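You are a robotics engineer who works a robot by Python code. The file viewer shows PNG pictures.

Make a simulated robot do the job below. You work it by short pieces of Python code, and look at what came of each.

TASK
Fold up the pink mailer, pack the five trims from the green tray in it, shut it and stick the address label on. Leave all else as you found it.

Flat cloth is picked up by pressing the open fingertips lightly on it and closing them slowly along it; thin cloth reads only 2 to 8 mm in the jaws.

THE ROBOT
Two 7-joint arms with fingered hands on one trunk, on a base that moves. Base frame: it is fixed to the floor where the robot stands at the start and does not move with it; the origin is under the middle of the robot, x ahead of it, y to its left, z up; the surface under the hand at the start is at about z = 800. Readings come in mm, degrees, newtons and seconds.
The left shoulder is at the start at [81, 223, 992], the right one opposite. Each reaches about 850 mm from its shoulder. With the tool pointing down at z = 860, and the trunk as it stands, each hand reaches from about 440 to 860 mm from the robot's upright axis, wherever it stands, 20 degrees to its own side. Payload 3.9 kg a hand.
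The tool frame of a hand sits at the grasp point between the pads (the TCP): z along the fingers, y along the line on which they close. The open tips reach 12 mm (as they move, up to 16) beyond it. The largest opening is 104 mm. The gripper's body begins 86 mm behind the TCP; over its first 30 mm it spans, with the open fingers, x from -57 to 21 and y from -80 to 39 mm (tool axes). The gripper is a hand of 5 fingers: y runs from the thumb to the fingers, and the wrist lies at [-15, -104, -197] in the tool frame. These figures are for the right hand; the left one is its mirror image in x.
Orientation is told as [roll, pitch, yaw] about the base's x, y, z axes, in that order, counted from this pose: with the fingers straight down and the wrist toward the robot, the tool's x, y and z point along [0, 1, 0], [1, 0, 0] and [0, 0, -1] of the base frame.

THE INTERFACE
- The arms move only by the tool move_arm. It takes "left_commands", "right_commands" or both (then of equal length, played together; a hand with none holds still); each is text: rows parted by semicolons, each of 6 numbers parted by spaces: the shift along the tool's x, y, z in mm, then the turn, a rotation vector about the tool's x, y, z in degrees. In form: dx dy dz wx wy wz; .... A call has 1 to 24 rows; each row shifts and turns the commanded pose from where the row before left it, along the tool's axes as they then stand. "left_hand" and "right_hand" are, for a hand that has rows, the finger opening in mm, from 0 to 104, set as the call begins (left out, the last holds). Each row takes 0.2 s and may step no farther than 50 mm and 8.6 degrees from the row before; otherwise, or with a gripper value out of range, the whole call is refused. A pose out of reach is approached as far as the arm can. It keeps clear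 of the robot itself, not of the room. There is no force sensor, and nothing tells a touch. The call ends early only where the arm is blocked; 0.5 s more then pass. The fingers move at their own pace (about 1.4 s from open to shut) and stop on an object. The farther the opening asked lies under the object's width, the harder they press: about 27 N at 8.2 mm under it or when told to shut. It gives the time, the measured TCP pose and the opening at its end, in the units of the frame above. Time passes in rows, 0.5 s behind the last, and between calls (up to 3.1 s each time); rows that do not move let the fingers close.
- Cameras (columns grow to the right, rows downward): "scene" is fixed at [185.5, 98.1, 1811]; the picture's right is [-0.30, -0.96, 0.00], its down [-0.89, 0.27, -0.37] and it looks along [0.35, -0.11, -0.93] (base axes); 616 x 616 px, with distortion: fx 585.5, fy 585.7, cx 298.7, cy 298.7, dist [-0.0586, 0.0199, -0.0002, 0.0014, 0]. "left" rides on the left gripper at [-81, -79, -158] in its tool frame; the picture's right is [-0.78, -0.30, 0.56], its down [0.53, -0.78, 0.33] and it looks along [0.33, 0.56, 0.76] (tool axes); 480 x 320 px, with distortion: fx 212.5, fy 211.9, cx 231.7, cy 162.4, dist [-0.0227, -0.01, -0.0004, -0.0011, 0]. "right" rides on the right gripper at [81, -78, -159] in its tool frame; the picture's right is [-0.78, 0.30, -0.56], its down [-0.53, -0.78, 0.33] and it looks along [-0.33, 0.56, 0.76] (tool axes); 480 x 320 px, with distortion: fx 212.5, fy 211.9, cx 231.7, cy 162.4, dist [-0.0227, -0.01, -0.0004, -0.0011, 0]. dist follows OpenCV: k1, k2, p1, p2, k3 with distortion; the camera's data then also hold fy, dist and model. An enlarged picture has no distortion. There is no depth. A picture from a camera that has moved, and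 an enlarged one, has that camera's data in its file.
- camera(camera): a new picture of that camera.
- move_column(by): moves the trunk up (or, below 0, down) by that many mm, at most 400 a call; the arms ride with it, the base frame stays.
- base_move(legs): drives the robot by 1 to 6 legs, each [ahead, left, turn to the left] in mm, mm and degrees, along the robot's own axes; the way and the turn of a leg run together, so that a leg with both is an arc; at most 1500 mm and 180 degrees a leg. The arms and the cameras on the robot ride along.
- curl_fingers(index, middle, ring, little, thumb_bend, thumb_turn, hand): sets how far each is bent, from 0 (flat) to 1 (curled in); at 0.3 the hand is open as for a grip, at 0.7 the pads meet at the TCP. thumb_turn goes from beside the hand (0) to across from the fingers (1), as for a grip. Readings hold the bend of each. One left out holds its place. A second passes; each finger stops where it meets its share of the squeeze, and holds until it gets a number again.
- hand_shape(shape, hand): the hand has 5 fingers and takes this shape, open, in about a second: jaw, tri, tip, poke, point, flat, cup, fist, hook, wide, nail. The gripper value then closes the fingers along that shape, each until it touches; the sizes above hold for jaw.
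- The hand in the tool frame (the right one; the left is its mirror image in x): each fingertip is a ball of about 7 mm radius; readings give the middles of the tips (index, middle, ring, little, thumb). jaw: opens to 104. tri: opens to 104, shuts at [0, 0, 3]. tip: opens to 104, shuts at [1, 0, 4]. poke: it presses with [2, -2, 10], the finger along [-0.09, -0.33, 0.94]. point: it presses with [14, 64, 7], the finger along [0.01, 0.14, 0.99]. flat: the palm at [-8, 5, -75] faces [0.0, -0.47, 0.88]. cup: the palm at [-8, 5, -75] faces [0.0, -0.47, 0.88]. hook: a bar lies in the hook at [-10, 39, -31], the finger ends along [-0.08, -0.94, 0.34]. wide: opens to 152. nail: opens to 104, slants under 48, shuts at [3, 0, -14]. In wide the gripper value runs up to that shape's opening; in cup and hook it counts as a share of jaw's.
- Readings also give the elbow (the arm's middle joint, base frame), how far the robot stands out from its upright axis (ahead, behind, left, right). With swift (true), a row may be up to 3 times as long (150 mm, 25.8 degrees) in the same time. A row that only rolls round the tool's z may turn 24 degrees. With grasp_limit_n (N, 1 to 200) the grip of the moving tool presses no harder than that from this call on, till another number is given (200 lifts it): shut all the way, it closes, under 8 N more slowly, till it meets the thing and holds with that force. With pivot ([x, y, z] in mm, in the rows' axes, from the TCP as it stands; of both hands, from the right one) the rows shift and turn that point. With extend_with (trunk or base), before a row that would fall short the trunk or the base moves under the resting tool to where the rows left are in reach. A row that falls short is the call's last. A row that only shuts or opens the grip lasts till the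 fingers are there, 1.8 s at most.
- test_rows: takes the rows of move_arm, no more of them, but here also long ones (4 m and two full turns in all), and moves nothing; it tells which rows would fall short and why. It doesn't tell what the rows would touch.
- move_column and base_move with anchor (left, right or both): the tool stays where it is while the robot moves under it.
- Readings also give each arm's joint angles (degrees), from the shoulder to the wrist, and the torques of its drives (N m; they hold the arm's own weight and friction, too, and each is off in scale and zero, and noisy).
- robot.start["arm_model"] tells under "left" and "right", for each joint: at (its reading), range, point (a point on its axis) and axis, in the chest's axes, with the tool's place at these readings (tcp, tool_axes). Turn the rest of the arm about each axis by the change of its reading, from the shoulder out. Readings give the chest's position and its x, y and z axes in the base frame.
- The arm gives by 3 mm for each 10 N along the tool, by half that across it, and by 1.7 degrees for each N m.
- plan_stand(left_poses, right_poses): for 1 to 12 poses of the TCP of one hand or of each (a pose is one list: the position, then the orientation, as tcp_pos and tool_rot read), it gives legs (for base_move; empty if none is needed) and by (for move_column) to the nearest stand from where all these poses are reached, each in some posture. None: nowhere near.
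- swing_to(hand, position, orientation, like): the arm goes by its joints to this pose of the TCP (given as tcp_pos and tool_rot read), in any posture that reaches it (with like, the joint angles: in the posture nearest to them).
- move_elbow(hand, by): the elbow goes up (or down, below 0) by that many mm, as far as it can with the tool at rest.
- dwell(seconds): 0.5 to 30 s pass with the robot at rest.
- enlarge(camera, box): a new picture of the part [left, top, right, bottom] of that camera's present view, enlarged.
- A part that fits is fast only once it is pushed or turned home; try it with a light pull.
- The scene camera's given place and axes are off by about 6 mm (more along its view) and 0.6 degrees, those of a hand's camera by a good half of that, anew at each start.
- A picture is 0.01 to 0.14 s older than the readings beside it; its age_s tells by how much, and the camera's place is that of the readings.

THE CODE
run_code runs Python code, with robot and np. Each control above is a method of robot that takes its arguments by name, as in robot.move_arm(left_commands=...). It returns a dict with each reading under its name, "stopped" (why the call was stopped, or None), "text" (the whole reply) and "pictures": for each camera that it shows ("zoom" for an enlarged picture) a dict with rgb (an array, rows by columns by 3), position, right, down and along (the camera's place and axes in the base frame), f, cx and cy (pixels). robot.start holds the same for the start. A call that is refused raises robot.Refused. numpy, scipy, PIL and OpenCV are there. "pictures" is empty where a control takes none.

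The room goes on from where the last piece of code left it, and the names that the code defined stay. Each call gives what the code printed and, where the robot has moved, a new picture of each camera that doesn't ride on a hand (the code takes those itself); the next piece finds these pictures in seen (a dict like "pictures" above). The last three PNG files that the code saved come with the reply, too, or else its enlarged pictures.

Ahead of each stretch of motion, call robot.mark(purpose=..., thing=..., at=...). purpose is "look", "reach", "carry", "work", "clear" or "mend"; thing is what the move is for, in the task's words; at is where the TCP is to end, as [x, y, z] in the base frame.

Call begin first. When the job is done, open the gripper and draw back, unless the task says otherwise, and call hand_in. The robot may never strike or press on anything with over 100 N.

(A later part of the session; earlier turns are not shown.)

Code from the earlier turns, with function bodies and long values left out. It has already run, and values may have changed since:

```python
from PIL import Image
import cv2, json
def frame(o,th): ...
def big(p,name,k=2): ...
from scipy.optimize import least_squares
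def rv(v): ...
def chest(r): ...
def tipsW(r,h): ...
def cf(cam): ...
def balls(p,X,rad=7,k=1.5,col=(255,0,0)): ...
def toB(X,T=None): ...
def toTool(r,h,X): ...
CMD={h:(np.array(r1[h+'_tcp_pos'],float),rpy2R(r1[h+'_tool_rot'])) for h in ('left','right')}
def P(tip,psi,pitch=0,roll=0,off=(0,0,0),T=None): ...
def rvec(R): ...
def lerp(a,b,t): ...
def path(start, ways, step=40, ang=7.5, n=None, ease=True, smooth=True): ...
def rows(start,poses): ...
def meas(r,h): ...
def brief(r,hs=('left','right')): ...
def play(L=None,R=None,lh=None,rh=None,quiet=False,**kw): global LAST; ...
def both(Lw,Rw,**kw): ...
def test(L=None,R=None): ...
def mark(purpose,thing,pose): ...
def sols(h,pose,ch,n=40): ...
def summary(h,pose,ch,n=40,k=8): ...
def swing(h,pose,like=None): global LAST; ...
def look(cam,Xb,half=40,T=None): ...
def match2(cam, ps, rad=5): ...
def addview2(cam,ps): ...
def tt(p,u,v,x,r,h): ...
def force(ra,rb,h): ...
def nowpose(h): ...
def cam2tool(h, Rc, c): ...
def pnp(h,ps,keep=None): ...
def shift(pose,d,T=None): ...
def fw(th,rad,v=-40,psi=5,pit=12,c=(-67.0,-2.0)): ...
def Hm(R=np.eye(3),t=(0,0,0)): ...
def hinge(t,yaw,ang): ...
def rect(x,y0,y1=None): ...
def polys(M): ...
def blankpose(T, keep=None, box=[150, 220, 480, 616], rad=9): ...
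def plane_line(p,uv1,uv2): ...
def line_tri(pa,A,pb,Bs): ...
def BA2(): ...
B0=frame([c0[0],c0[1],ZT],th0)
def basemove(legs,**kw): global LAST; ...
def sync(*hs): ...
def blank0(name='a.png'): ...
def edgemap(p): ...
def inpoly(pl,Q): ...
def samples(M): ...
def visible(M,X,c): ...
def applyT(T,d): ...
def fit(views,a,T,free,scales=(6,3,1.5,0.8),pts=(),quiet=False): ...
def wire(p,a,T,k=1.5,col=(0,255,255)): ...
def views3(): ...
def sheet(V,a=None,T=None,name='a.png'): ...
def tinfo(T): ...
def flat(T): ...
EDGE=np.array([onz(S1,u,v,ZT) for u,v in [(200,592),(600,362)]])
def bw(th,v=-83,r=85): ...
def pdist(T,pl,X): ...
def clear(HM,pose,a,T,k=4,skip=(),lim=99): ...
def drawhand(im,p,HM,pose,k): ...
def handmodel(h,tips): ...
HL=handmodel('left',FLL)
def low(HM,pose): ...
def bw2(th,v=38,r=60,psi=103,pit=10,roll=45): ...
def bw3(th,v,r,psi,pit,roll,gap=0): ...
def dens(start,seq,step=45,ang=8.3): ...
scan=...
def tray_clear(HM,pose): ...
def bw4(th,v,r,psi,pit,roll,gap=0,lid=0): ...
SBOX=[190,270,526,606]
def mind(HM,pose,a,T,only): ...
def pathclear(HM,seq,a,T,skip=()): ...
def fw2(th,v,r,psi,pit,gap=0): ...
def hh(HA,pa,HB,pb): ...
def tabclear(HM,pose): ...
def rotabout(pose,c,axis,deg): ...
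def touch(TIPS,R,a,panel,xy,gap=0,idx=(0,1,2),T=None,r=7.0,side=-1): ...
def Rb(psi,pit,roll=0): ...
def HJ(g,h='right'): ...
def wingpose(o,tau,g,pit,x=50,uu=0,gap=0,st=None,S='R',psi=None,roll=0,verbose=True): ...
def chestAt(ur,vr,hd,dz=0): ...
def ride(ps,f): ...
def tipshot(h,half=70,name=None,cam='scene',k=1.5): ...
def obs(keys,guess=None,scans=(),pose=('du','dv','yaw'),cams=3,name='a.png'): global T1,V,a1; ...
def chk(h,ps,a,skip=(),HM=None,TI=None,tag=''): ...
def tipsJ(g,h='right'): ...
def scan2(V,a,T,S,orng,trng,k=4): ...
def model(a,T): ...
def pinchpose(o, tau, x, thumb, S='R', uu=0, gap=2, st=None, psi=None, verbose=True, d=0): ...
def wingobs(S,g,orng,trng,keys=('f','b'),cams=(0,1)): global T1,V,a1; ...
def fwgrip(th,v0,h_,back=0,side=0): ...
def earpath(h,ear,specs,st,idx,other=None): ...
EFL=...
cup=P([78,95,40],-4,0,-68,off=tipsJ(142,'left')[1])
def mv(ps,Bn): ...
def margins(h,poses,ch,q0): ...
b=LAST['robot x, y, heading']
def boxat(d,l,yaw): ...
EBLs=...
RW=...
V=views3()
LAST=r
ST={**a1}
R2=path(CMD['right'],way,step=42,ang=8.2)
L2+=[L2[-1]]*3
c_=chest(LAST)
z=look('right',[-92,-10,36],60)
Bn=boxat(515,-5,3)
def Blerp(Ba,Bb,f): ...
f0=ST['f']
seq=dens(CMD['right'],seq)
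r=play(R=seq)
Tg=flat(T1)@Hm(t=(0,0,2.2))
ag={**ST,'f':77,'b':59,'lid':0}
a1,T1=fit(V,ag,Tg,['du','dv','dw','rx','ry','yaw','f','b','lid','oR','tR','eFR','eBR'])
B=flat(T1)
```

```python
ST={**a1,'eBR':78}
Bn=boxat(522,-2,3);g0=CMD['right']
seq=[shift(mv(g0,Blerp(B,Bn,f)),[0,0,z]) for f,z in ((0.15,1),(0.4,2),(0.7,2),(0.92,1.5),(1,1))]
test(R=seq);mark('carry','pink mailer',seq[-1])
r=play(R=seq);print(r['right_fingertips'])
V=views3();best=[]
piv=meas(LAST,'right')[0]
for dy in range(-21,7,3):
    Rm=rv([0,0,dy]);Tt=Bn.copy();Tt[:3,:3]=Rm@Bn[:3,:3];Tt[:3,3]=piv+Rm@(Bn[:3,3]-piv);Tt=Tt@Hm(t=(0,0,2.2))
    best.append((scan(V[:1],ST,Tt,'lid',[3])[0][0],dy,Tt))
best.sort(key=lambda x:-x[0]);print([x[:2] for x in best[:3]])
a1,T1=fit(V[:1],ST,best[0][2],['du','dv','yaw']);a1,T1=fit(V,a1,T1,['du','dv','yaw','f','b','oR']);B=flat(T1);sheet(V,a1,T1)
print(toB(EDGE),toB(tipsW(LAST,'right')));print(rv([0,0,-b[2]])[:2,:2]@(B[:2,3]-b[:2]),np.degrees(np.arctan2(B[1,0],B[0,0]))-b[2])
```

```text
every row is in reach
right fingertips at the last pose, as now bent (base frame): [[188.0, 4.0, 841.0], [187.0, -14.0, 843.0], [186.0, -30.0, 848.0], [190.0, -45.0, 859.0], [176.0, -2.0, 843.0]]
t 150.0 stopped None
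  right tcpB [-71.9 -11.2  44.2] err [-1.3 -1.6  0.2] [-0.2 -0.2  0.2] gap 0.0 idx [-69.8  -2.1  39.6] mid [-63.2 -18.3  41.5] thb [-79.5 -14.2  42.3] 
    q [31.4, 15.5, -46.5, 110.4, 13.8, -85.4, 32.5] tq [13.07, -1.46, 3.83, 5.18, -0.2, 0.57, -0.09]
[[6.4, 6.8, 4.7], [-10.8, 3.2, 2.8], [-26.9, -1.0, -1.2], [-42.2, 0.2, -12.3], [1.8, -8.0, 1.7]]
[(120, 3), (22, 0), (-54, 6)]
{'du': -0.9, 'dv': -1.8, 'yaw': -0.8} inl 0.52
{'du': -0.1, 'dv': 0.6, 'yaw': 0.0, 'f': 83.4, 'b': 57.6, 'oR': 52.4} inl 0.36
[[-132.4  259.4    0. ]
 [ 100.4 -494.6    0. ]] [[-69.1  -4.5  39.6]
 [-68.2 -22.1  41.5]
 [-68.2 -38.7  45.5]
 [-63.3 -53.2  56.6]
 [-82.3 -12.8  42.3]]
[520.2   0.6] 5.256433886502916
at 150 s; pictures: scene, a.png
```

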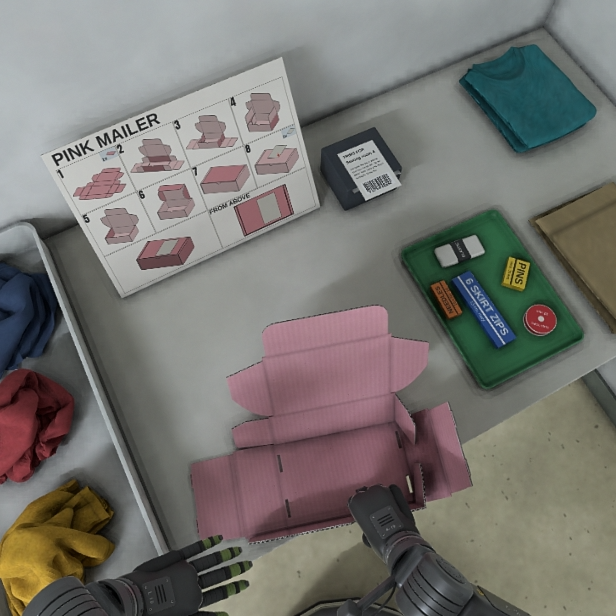

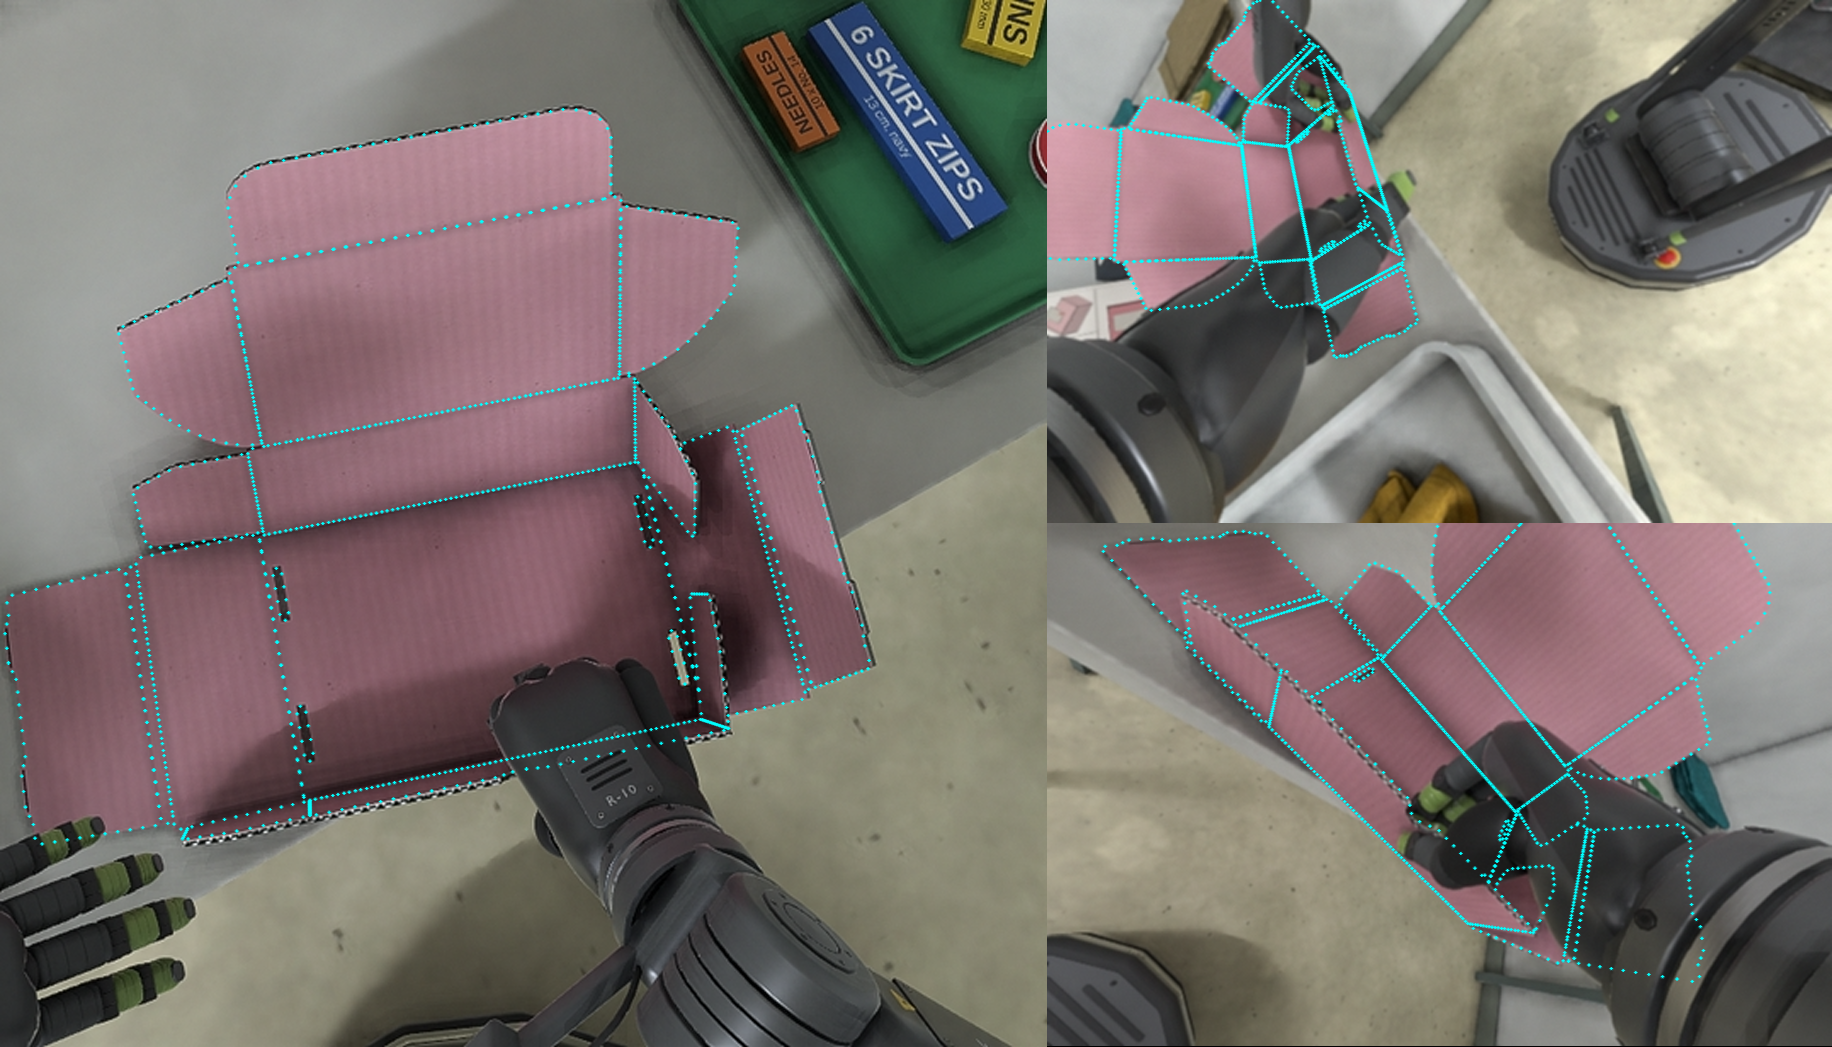

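```python
ST={**a1,'f':88}
def jawhold(g,thumb_u,fu=-4,w=3,v=-16):
    TI=tipsJ(g)
    pit=least_squares(lambda z:[fu+toB(B[:3,3]+Rb(0,z[0],5)@(TI[4]-TI[1]))[0]-thumb_u],[-27.]).x[0]
    ps=P([fu,v,w],0,pit,5,off=TI[1]);print(g,round(pit,1),toB(ps[0]+TI@ps[1].T).round(1).tolist());return ps
hA=jawhold(82,-93);hB=jawhold(70,-81)
print(clear(HJ(70),shift(hB,[0,0,4]),ST,B,5),margins('right',[hA,hB],chest(LAST),LAST['right_joint angles']))
oth=(HJ(70),shift(hB,[0,0,4]))
EFL=earpath('left','eFL',[(0,55,36,-78,-12,0,16),(15,55,36,-78,-12,0,0),(40,54,36,-78,-12,0,0),(65,50,36,-78,-12,0,0),(90,48,36,-82,-12,0,1),(115,47,36,-90,-14,0,1),(140,47,39,-96,-19,0,1),(160,48,43,-98,-25,0,1),(174,48,46,-100,-30,0,0)],ST,(0,1,2),oth)
EBL=earpath('left','eBL',[(-4,48,40,-88,-9,0,15),(15,48,34,-88,-9,0,0),(40,47,30,-88,-8,0,0),(65,49,29,-87,-8,0,1),(90,48,28,-84,-8,0,2),(115,47,28,-80,-8,0,2),(140,47,28,-76,-8,0,1),(160,47,28,-72,-8,0,0)],{**ST,'eFL':87},(0,1,2),oth)
```

```text
82 -22.4 [[-3.7, 0.9, 5.2], [-4.0, -16.0, 3.0], [-1.6, -33.0, 4.8], [3.3, -49.4, 20.4], [-93.0, -8.4, 42.4]]
70 -24.0 [[-3.7, 0.9, 5.1], [-4.0, -16.0, 3.0], [-1.5, -32.9, 4.8], [4.1, -49.2, 19.2], [-81.0, -8.2, 39.9]]
[(-4.8, 'th2', 'f', 'out', (69, 8)), (-4.8, 'th3', 'f', 'out', (69, 8)), (-1.4, 'mid3', 'base', 'in', (-4, -16)), (0.4, 'ring3', 'base', 'in', (-1, -32)), (0.7, 'idx3', 'base', 'in', (-3, 0))] [20, 23]
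0 f 2 [-94. 160.  36.] ear (9.7, 'lit3') oth (35.2, 'ring3', 'oL') q [ 32.  60. -45. 117.  74. -71. -29.] 0.0 27 hh (146.7, 'mid3', 'th3')
15 f 2 [-64. 160.  37.] ear (0.5, 'ring3') oth (26.3, 'mid3', 'oL') q [ 36.  57. -46. 111.  76. -72. -32.] 0.0 33 hh (143.4, 'mid3', 'th3')
40 f 2 [-42. 152.  38.] ear (0.5, 'ring3') oth (24.1, 'mid3', 'oL') q [ 41.  54. -49. 106.  76. -73. -33.] 0.0 38 hh (135.8, 'mid3', 'th3')
65 f 1 [-28. 134.  38.] ear (0.5, 'mid3') oth (30.0, 'mid3', 'oL') q [ 46.  50. -51.  99.  77. -75. -36.] 0.0 40 hh (125.1, 'mid3', 'idx3')
90 f 1 [-22. 114.  39.] ear (1.5, 'mid3') oth (24.0, 'idx3', 'f') q [ 50.  46. -54.  95.  79. -75. -40.] 0.0 40 hh (105.4, 'mid3', 'idx3')
115 f 1 [-24.  94.  39.] ear (1.5, 'mid3') oth (18.1, 'idx3', 'f') q [ 56.  42. -59.  89.  80. -78. -46.] 0.0 37 hh (86.2, 'mid3', 'idx3')
140 f 0 [-33.  75.  41.] ear (1.5, 'idx3') oth (5.7, 'th3', 'f') q [ 63.  34. -66.  82.  80. -81. -49.] 0.0 34 hh (52.1, 'ring3', 'idx2')
160 f 0 [-46.  63.  45.] ear (1.5, 'idx3') oth (7.2, 'th3', 'f') q [ 69.  32. -73.  84.  79. -84. -43.] 0.0 31 hh (42.4, 'ring3', 'idx1')
174 f 0 [-58.  58.  47.] ear (0.5, 'idx3') oth (5.5, 'idx3', 'f') q [ 74.  30. -80.  86.  79. -85. -40.] 0.0 30 hh (22.4, 'flange', 'cam')
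-4 f 0 [113. 152.  21.] ear (4.7, 'idx2') oth (39.5, 'idx3', 'oL') q [ 74.  12. -48.   7.  78. -79. -96.] 1.4 5 hh (163.9, 'idx3', 'idx1')
15 f 0 [ 83. 154.  32.] ear (-3.3, 'idx2') oth (26.5, 'idx3', 'oL') q [ 63.  26. -49.  42.  80. -82. -78.] 0.0 33 hh (150.7, 'mid3', 'idx1')
40 f 0 [ 65. 146.  39.] ear (0.5, 'idx3') oth (22.2, 'mid3', 'b') q [ 61.  30. -50.  52.  83. -81. -72.] 0.0 34 hh (135.1, 'mid3', 'idx1')
65 f 1 [ 50. 134.  47.] ear (1.5, 'mid3') oth (36.2, 'lit3', 'flL') q [ 57.  38. -51.  69.  85. -79. -62.] 0.0 36 hh (122.7, 'mid3', 'idx1')
90 f 1 [ 44. 115.  50.] ear (2.5, 'mid3') oth (25.4, 'idx3', 'eFL') q [ 56.  39. -54.  75.  84. -76. -54.] 0.0 39 hh (103.0, 'mid3', 'idx1')
115 f 1 [45. 94. 50.] ear (2.5, 'mid3') oth (20.2, 'idx3', 'eFL') q [ 56.  39. -56.  79.  82. -73. -46.] 0.0 42 hh (82.9, 'mid3', 'idx1')
140 f 2 [53. 75. 44.] ear (1.5, 'ring3') oth (6.8, 'th3', 'eFL') q [ 55.  38. -58.  85.  77. -69. -35.] 0.0 46 hh (48.3, 'mid3', 'idx1')
160 f 2 [64. 64. 37.] ear (0.5, 'ring3') oth (11.1, 'th2', 'eFL') q [ 55.  36. -60.  84.  75. -67. -30.] 0.0 48 hh (40.0, 'idx3', 'idx2')
at 150 s; pictures: none, as the robot has not moved
```

```python
hB=jawhold(74,-85)
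g0=CMD['right'];mid=P([-62,-14,38],10,-8,2)
Rr=path(g0,[g0,mid,shift(hA,[-4,0,12]),hA],step=14,ang=6,n=8)
L=path(CMD['left'],[shift(EFL[0],[-14,4,45]),EFL[0]],step=25,ang=6,n=8)
print([c[0] for c in pathclear(HL,L,{**ST,'f':70},B)],[toB(p_[0]).round().tolist() for p_ in Rr])
test(L=L,R=Rr)
```

```text
74 -23.4 [[-3.7, 0.9, 5.1], [-4.0, -16.0, 3.0], [-1.5, -32.9, 4.8], [3.8, -49.3, 19.6], [-85.0, -8.3, 40.7]]
[54.8, 45.2, 37.9, 27.7, 15.9, 5.2, 3.0, 3.0] [[-70.0, -12.0, 42.0], [-65.0, -13.0, 40.0], [-61.0, -13.0, 38.0], [-58.0, -11.0, 38.0], [-55.0, -10.0, 38.0], [-52.0, -8.0, 37.0], [-48.0, -7.0, 30.0], [-47.0, -7.0, 26.0]]
every row is in reach
left fingertips at the last pose, as now bent (base frame): [[136.0, 168.0, 837.0], [159.0, 161.0, 832.0], [180.0, 171.0, 838.0], [200.0, 191.0, 855.0], [103.0, 197.0, 869.0]]
right fingertips at the last pose, as now bent (base frame): [[214.0, 4.0, 822.0], [209.0, -12.0, 823.0], [205.0, -29.0, 827.0], [210.0, -45.0, 836.0], [201.0, 1.0, 828.0]]
at 150 s; pictures: scene
```

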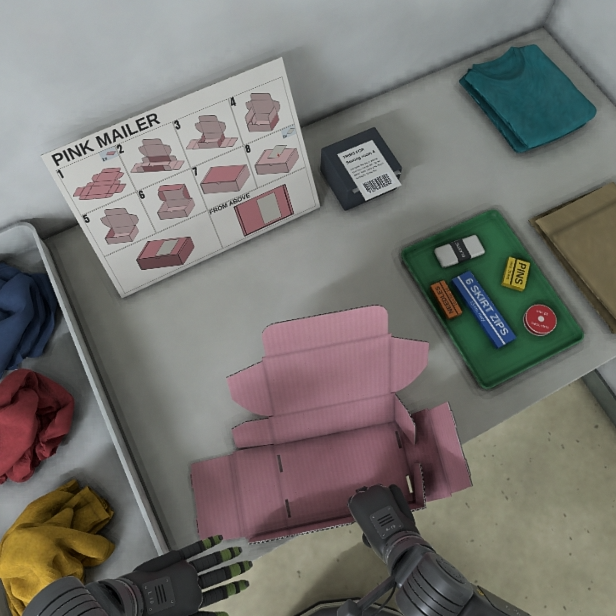

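```python
L=path(CMD['left'],[shift(EFL[0],[-20,4,45]),shift(EFL[0],[-8,0,0])],step=25,ang=6,n=8)
mark('reach','front left ear of the pink mailer',L[-1])
r=play(L=L,R=Rr,rh=82)
if not r['stopped']:
    mark('work','front left ear of the pink mailer',EFL[5])
    L=[CMD['left']]+path(CMD['left'],EFL[1:6],step=22,ang=5)
    r=play(L=L,R=path(CMD['right'],[hB],n=2),rh=74);print(r['right_fingertips'])
SBOX_OLD=SBOX;print(SBOX)
SBOX=[165,285,485,605]
obs(['f','b','eFL'],{'eFL':115},[('f',range(74,96,2)),('eFL',range(90,135,3))],cams=1)
```

```text
t 152.2 stopped None
  left tcpB [-154.7  251.7   33.1] err [ 0.   0.1 -0.1] [-0.2  0.1  0.2] gap 0.0 idx [-144.8  153.9   35. ] mid [-120.9  149.2   29.8] thb [-181.2  178.6   67.6] 
    q [29.3, 60.9, -42.9, 118.9, 74.1, -70.2, -28.8] tq [8.31, 8.33, 6.36, 2.34, 0.42, 0.5, -0.05]
  right tcpB [-46.2  -8.6  30.8] err [ 0.6 -1.7  4.9] [-0.2 -0.5 -0.2] gap 82.3 idx [-5.6 -1.1 10.7] mid [ -6.4 -17.7  10. ] thb [-95.7  -9.6  47.5] 
    q [48.6, 11.4, -52.4, 86.2, 35.9, -93.3, 46.9] tq [13.76, -0.88, 2.9, 2.81, -0.55, 0.4, 0.04]
t 154.5 stopped None
  left tcpB [-36.1 202.4  44.2] err [-2.   1.  -0.7] [-0.3 -0.2 -0.1] gap 0.0 idx [-47.3 104.8  42.8] mid [-24.9  95.3  37.4] thb [-77.7 135.5  76.3] 
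    q [49.4, 39.3, -49.0, 90.4, 75.3, -83.9, -47.5] tq [15.75, 3.32, 6.64, 2.16, 0.63, 0.5, -0.02]
  right tcpB [-41.5  -8.1  30. ] err [ 1.3 -1.2  5. ] [-0.2 -0.7  0. ] gap 74.2 idx [-1.2 -0.3  9.3] mid [ -1.6 -17.    8.9] thb [-83.9  -9.8  44.9] 
    q [49.2, 10.9, -52.1, 84.4, 36.5, -93.1, 45.8] tq [12.0, -0.47, 2.22, 1.88, -0.32, 0.14, -0.05]
[[6.0, 45.4, 4.1], [-10.7, 44.6, 3.3], [-28.5, 44.5, 0.0], [-42.1, 42.4, -12.1], [-0.3, -44.9, 2.5]]
[190, 270, 526, 606]
f [(-180, 94), (-180, 90), (-180, 74)]
eFL [(-173, 96), (-176, 99), (-178, 93)]
{'du': 58.8, 'dv': -16.7, 'yaw': -12.3, 'f': 94.4, 'b': 88.6, 'eFL': -3.3} inl 0.47
at 155 s; pictures: scene, a.png
```

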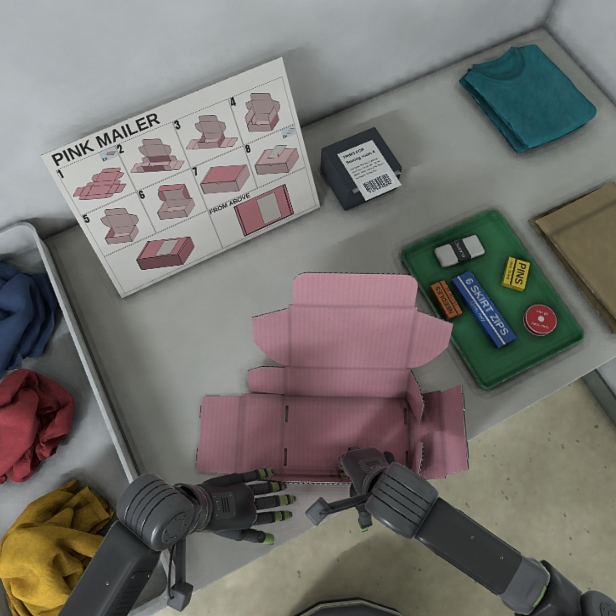

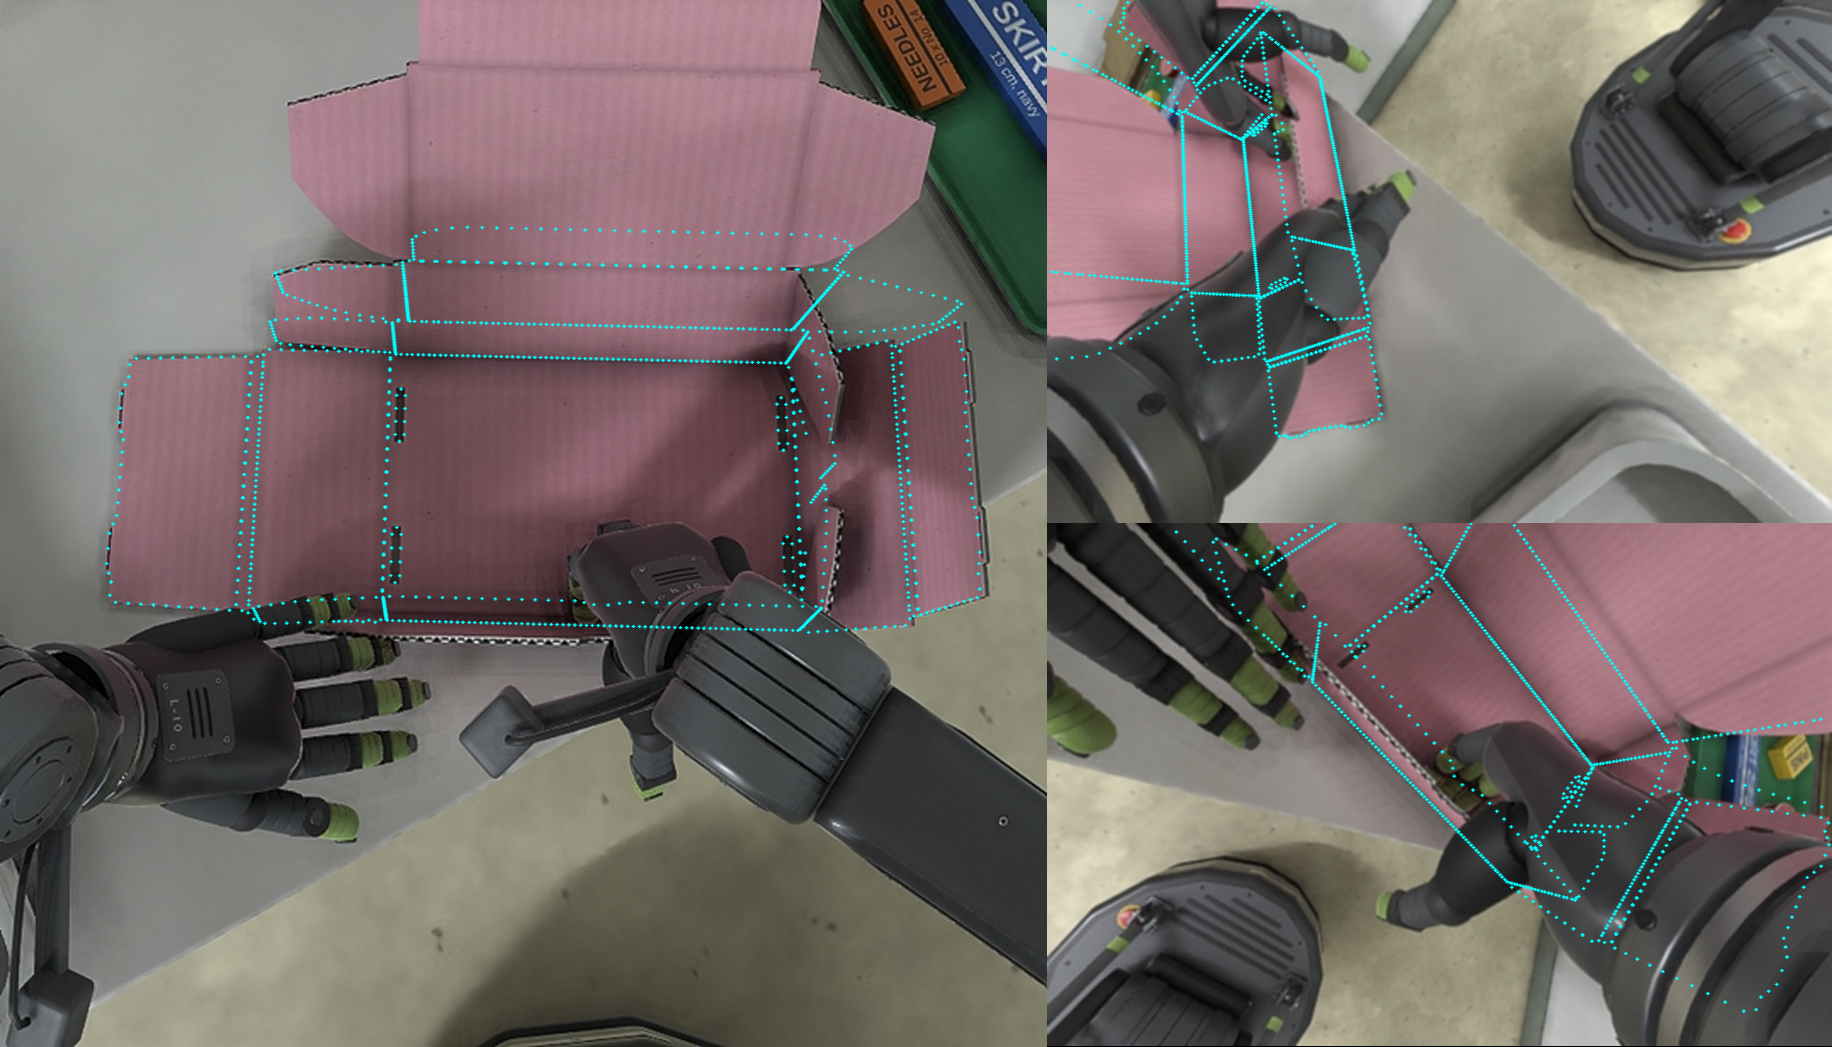

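```python
SBOX=[165,250,505,590];V=views3()
Tg=flat(T1)@Hm(t=(0,0,2.2));ag={**ST,'f':77,'b':57,'eFL':20}
for k,rng in (('f',range(60,95,2)),('b',range(45,75,2)),('oR',range(45,75,2)),('eFL',range(0,70,4))):
    sc=scan(V,ag,Tg,k,rng);print(k,sc);ag[k]=sc[0][1]
a1,T1=fit(V[:1],ag,Tg,['du','dv','yaw','f','b','lid','oR','tR','eFR','eBR'])
B=flat(T1);sheet(V,a1,T1);print(toB(EDGE),toB(tipsW(LAST,'right')),toB(tipsW(LAST,'left')))
print(rv([0,0,-b[2]])[:2,:2]@(B[:2,3]-b[:2]),np.degrees(np.arctan2(B[1,0],B[0,0]))-b[2],toB(B[:3,3],B0))
z=look('scene',[-65,130,30],70);z2=look('right',[-65,110,30],80)
Image.fromarray(np.hstack([cv2.resize(np.ascontiguousarray(z['rgb']),(800,800)),cv2.resize(np.ascontiguousarray(z2['rgb']),(1200,800),interpolation=cv2.INTER_CUBIC)])).save('b.png')
```

```text
f [(333, 80), (317, 82), (317, 78)]
b [(333, 57), (315, 59), (238, 61)]
oR [(318, 53), (307, 51), (272, 71)]
eFL [(324, 16), (324, 12), (324, 8)]
{'du': 0.2, 'dv': 0.4, 'yaw': 0.0, 'f': 94.8, 'b': 58.5, 'lid': 2.9, 'oR': 51.8, 'tR': 24.7, 'eFR': 75.6, 'eBR': 78.9} inl 0.57
[[-245.7  228.8    0. ]
 [ 142.  -458.6    0. ]] [[ -62.3    2.9    9.3]
 [ -59.2  -13.5    8.9]
 [ -54.1  -30.8   10.5]
 [ -48.4  -44.5   21.2]
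 [-141.1  -23.9   44.9]] [[-129.7   95.8   42.8]
 [-105.8   91.2   37.4]
 [ -87.8  105.2   42.8]
 [ -68.5  124.2   62.3]
 [-166.   119.4   76.3]]
[580.5 -10.3] -7.006136603467397 [-54.8 -23.    0. ]
at 155 s; pictures: a.png, b.png
```

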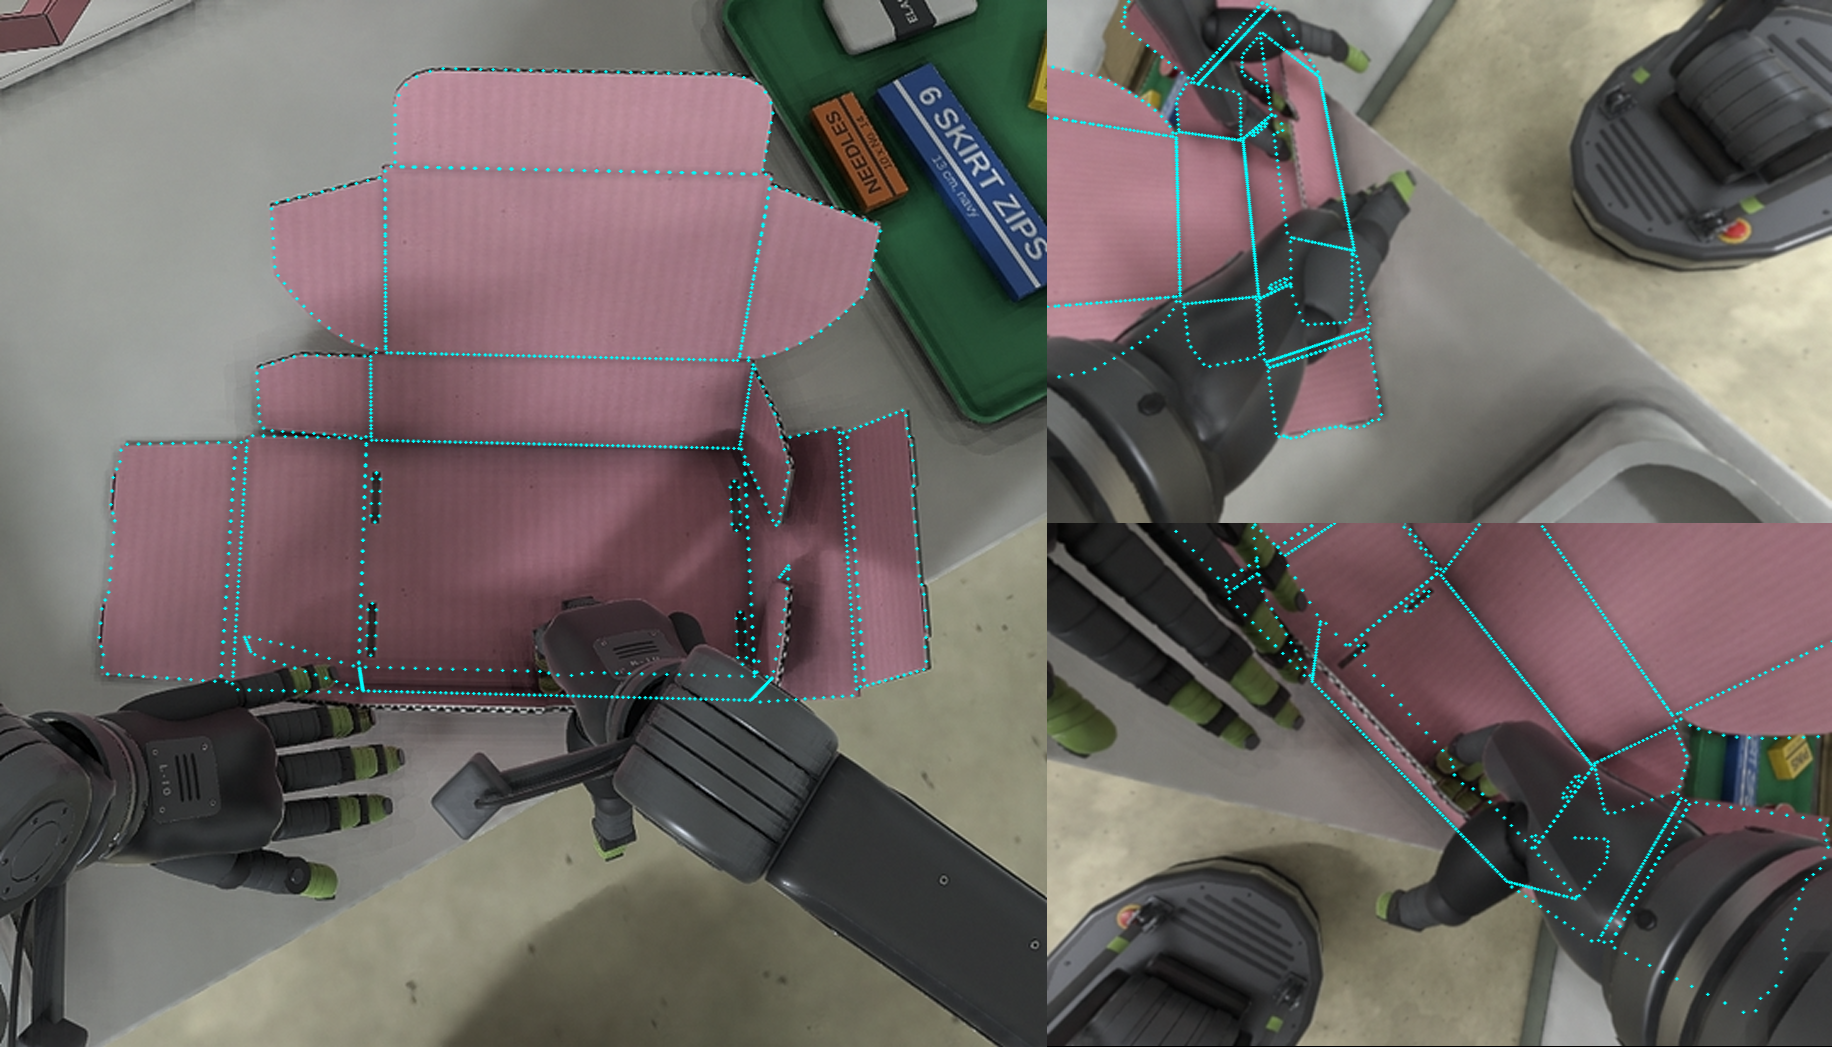

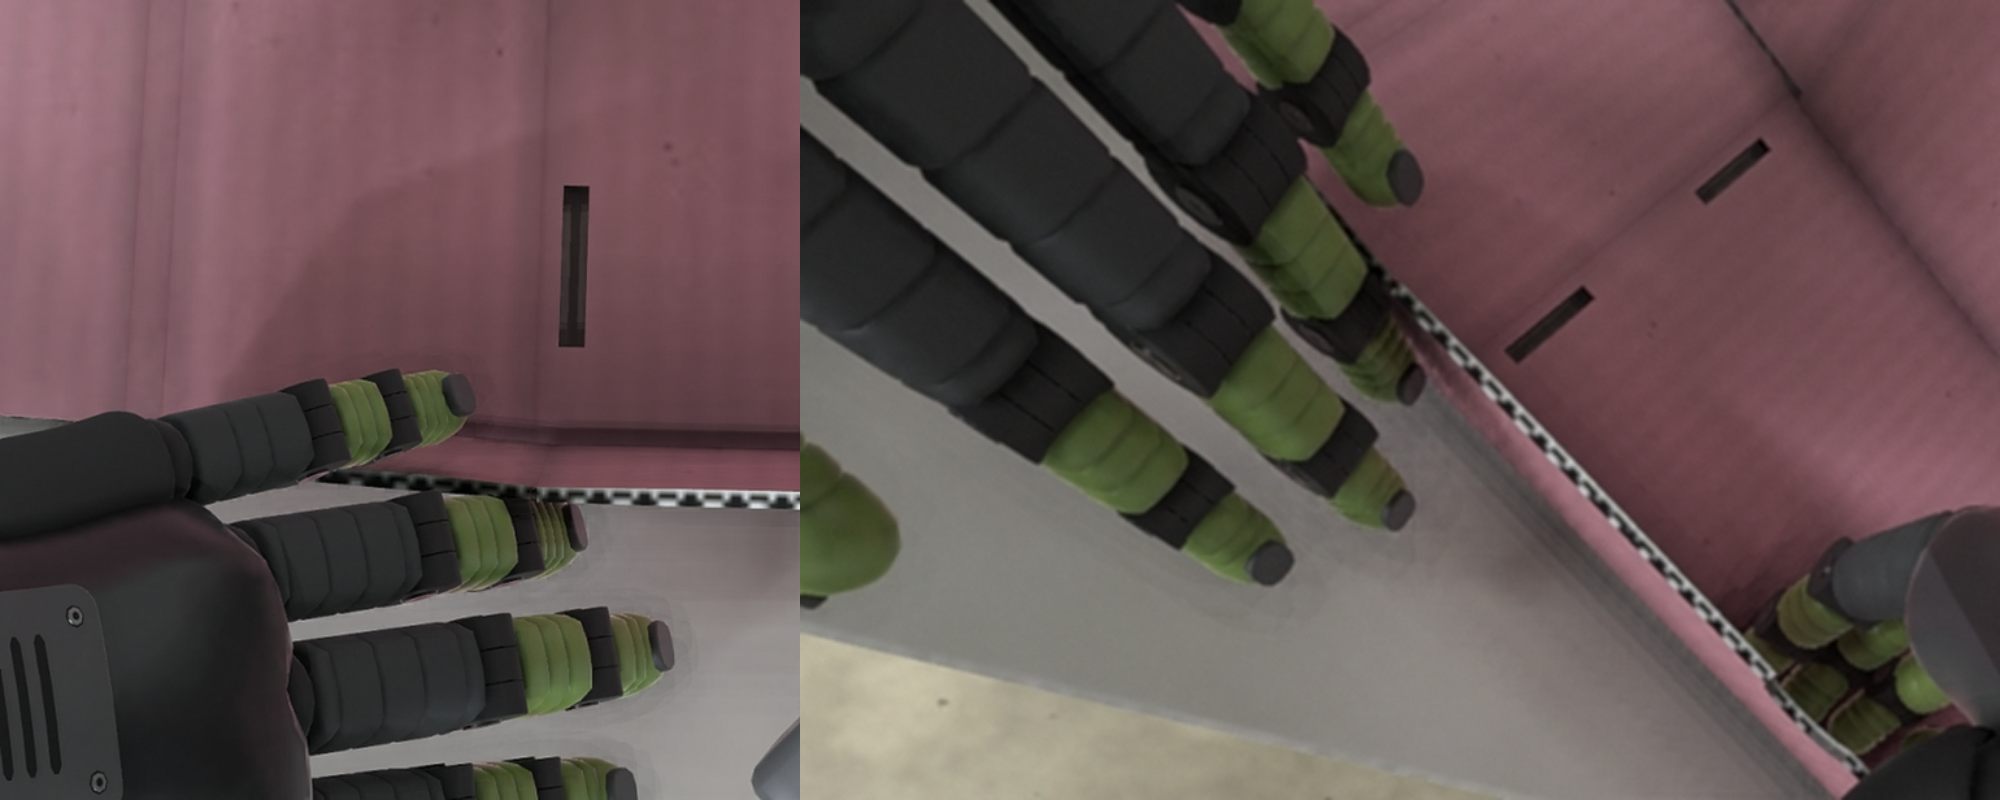

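```python
a1={**a1,'f':80,'eFL':8};ST={**a1}
HRm=handmodel('right',LAST['right_fingertips']);pr=meas(LAST,'right');print(clear(HRm,pr,ST,B,8))
z=look('right',[-65,-10,30],55);z2=look('left',[-65,-10,45],70)
Image.fromarray(np.hstack([cv2.resize(np.ascontiguousarray(q_['rgb']),None,fx=2,fy=2,interpolation=cv2.INTER_CUBIC) for q_ in (z,z2)])).save('a.png')
```

```text
[(0.5, 'mid3', 'base', 'in', (-59, -13)), (0.6, 'idx3', 'f', 'in', (7, -2)), (0.9, 'idx3', 'base', 'in', (-62, 2)), (2.1, 'ring3', 'base', 'in', (-54, -30)), (3.7, 'mid3', 'f', 'in', (6, 13)), (5.3, 'mid2', 'base', 'in', (-41, -9)), (8.9, 'ring3', 'f', 'in', (6, 30)), (9.7, 'ring2', 'base', 'in', (-38, -27))]
at 155 s; pictures: a.png
```

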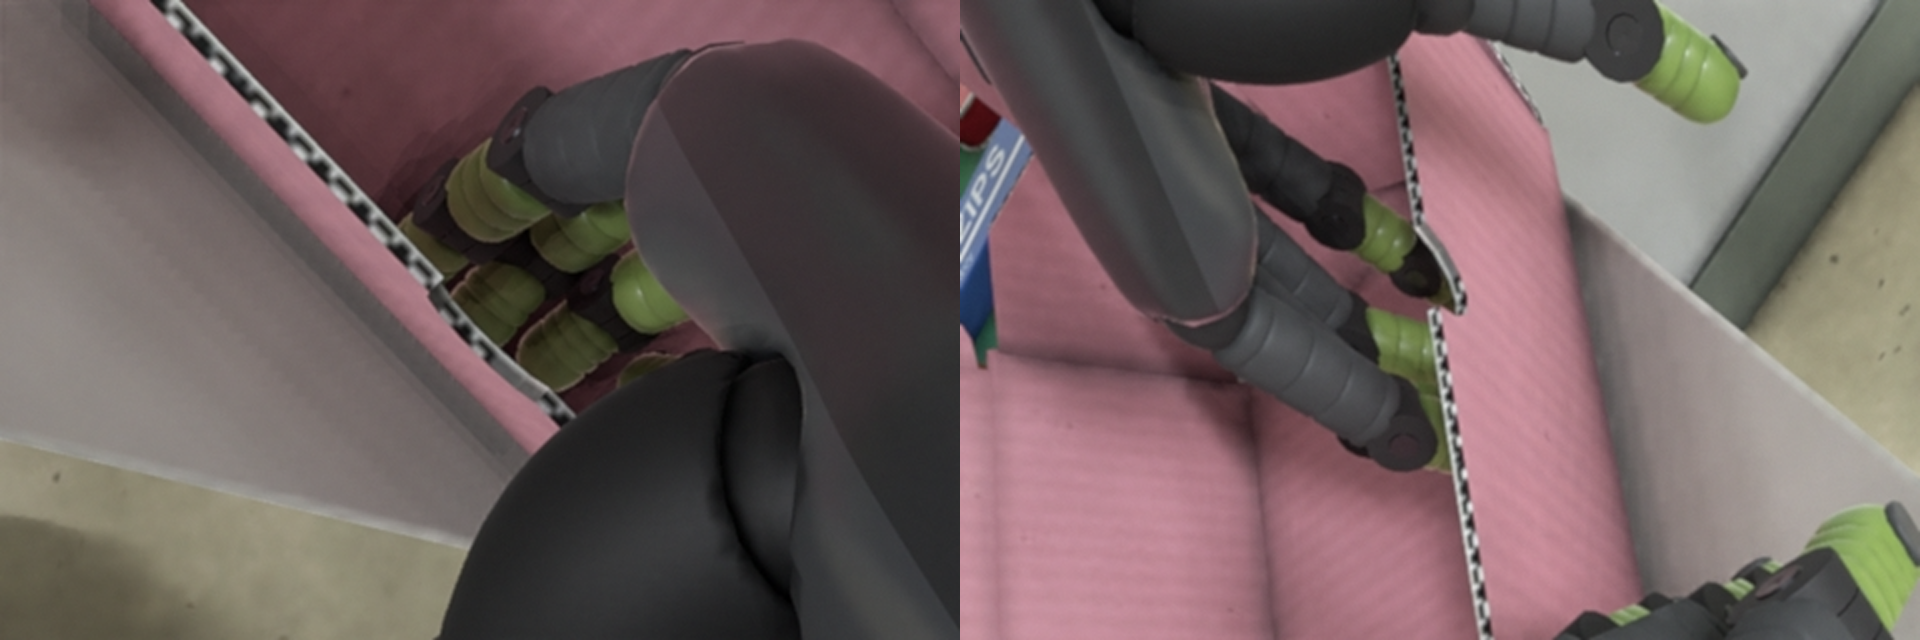

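```python
oth=(HRm,pr);SE={**ST,'f':84}
EFL=earpath('left','eFL',[(5,55,36,-80,-12,0,3),(20,55,36,-79,-12,0,0),(42,54,36,-78,-12,0,0),(65,50,36,-78,-12,0,0),(90,48,36,-82,-12,0,1),(110,47,36,-86,-14,0,1)],SE,(0,1,2),oth)
L=path(CMD['left'],[shift(CMD['left'],[0,35,0]),EFL[0]],step=25)+path(EFL[0],EFL[1:],step=20,ang=5);print(len(L));test(L=L)
mark('work','front left ear of the pink mailer',EFL[-1]);r0=LAST
r=play(L=L);print(force(r0,r,'right'))
obs(['b','eFL'],{'eFL':110,'f':82},[('f',range(70,92,2)),('eFL',range(80,135,3))],cams=1)
```

```text
5 f 2 [-79. 161.  36.] ear (3.5, 'ring3') oth (28.9, 'ring3', 'oL') q [ 51.  44. -50.  81.  83. -82. -62.] 0.0 33 hh (138.7, 'mid3', 'idx2')
20 f 2 [-61. 160.  38.] ear (0.5, 'ring3') oth (26.3, 'mid3', 'oL') q [ 55.  42. -54.  77.  84. -80. -62.] 0.0 35 hh (132.1, 'mid3', 'idx2')
42 f 2 [-43. 151.  40.] ear (0.5, 'ring3') oth (26.1, 'mid3', 'oL') q [ 58.  40. -57.  73.  85. -79. -61.] 0.0 36 hh (119.2, 'mid3', 'idx2')
65 f 1 [-31. 134.  41.] ear (0.5, 'mid3') oth (32.8, 'mid3', 'oL') q [ 63.  35. -59.  63.  86. -80. -64.] 0.0 35 hh (113.0, 'mid3', 'idx1')
90 f 1 [-25. 114.  42.] ear (1.5, 'mid3') oth (24.3, 'idx3', 'f') q [ 66.  31. -62.  58.  87. -80. -69.] 0.0 35 hh (94.4, 'mid3', 'idx1')
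110 f 1 [-26.  98.  42.] ear (1.5, 'mid3') oth (18.7, 'idx3', 'f') q [ 68.  28. -66.  56.  88. -81. -71.] 0.0 34 hh (77.9, 'mid3', 'idx1')
11
every row is in reach
left fingertips at the last pose, as now bent (base frame): [[301.0, 95.0, 849.0], [320.0, 80.0, 843.0], [343.0, 84.0, 848.0], [369.0, 93.0, 868.0], [280.0, 132.0, 882.0]]
t 157.4 stopped None
  left tcpB [-44.3 204.3  50.3] err [-0.8 -0.2  2.3] [-0.3  0.3  0.3] gap 0.0 idx [-48.4 107.2  49.8] mid [-25.8  97.5  45. ] thb [-80.6 134.5  82.8] 
    q [62.5, 24.9, -50.8, 57.5, 76.1, -87.8, -70.5] tq [18.41, 2.29, 5.69, 2.9, 0.83, 0.16, 0.0]
[ 1.1  1.  -0.8]
f [(352, 72), (351, 80), (351, 78)]
eFL [(352, 110), (351, 107), (349, 104)]
{'du': -0.2, 'dv': -0.2, 'yaw': 0.0, 'b': 58.5, 'eFL': 110.3} inl 0.58
at 157 s; pictures: scene, a.png
```

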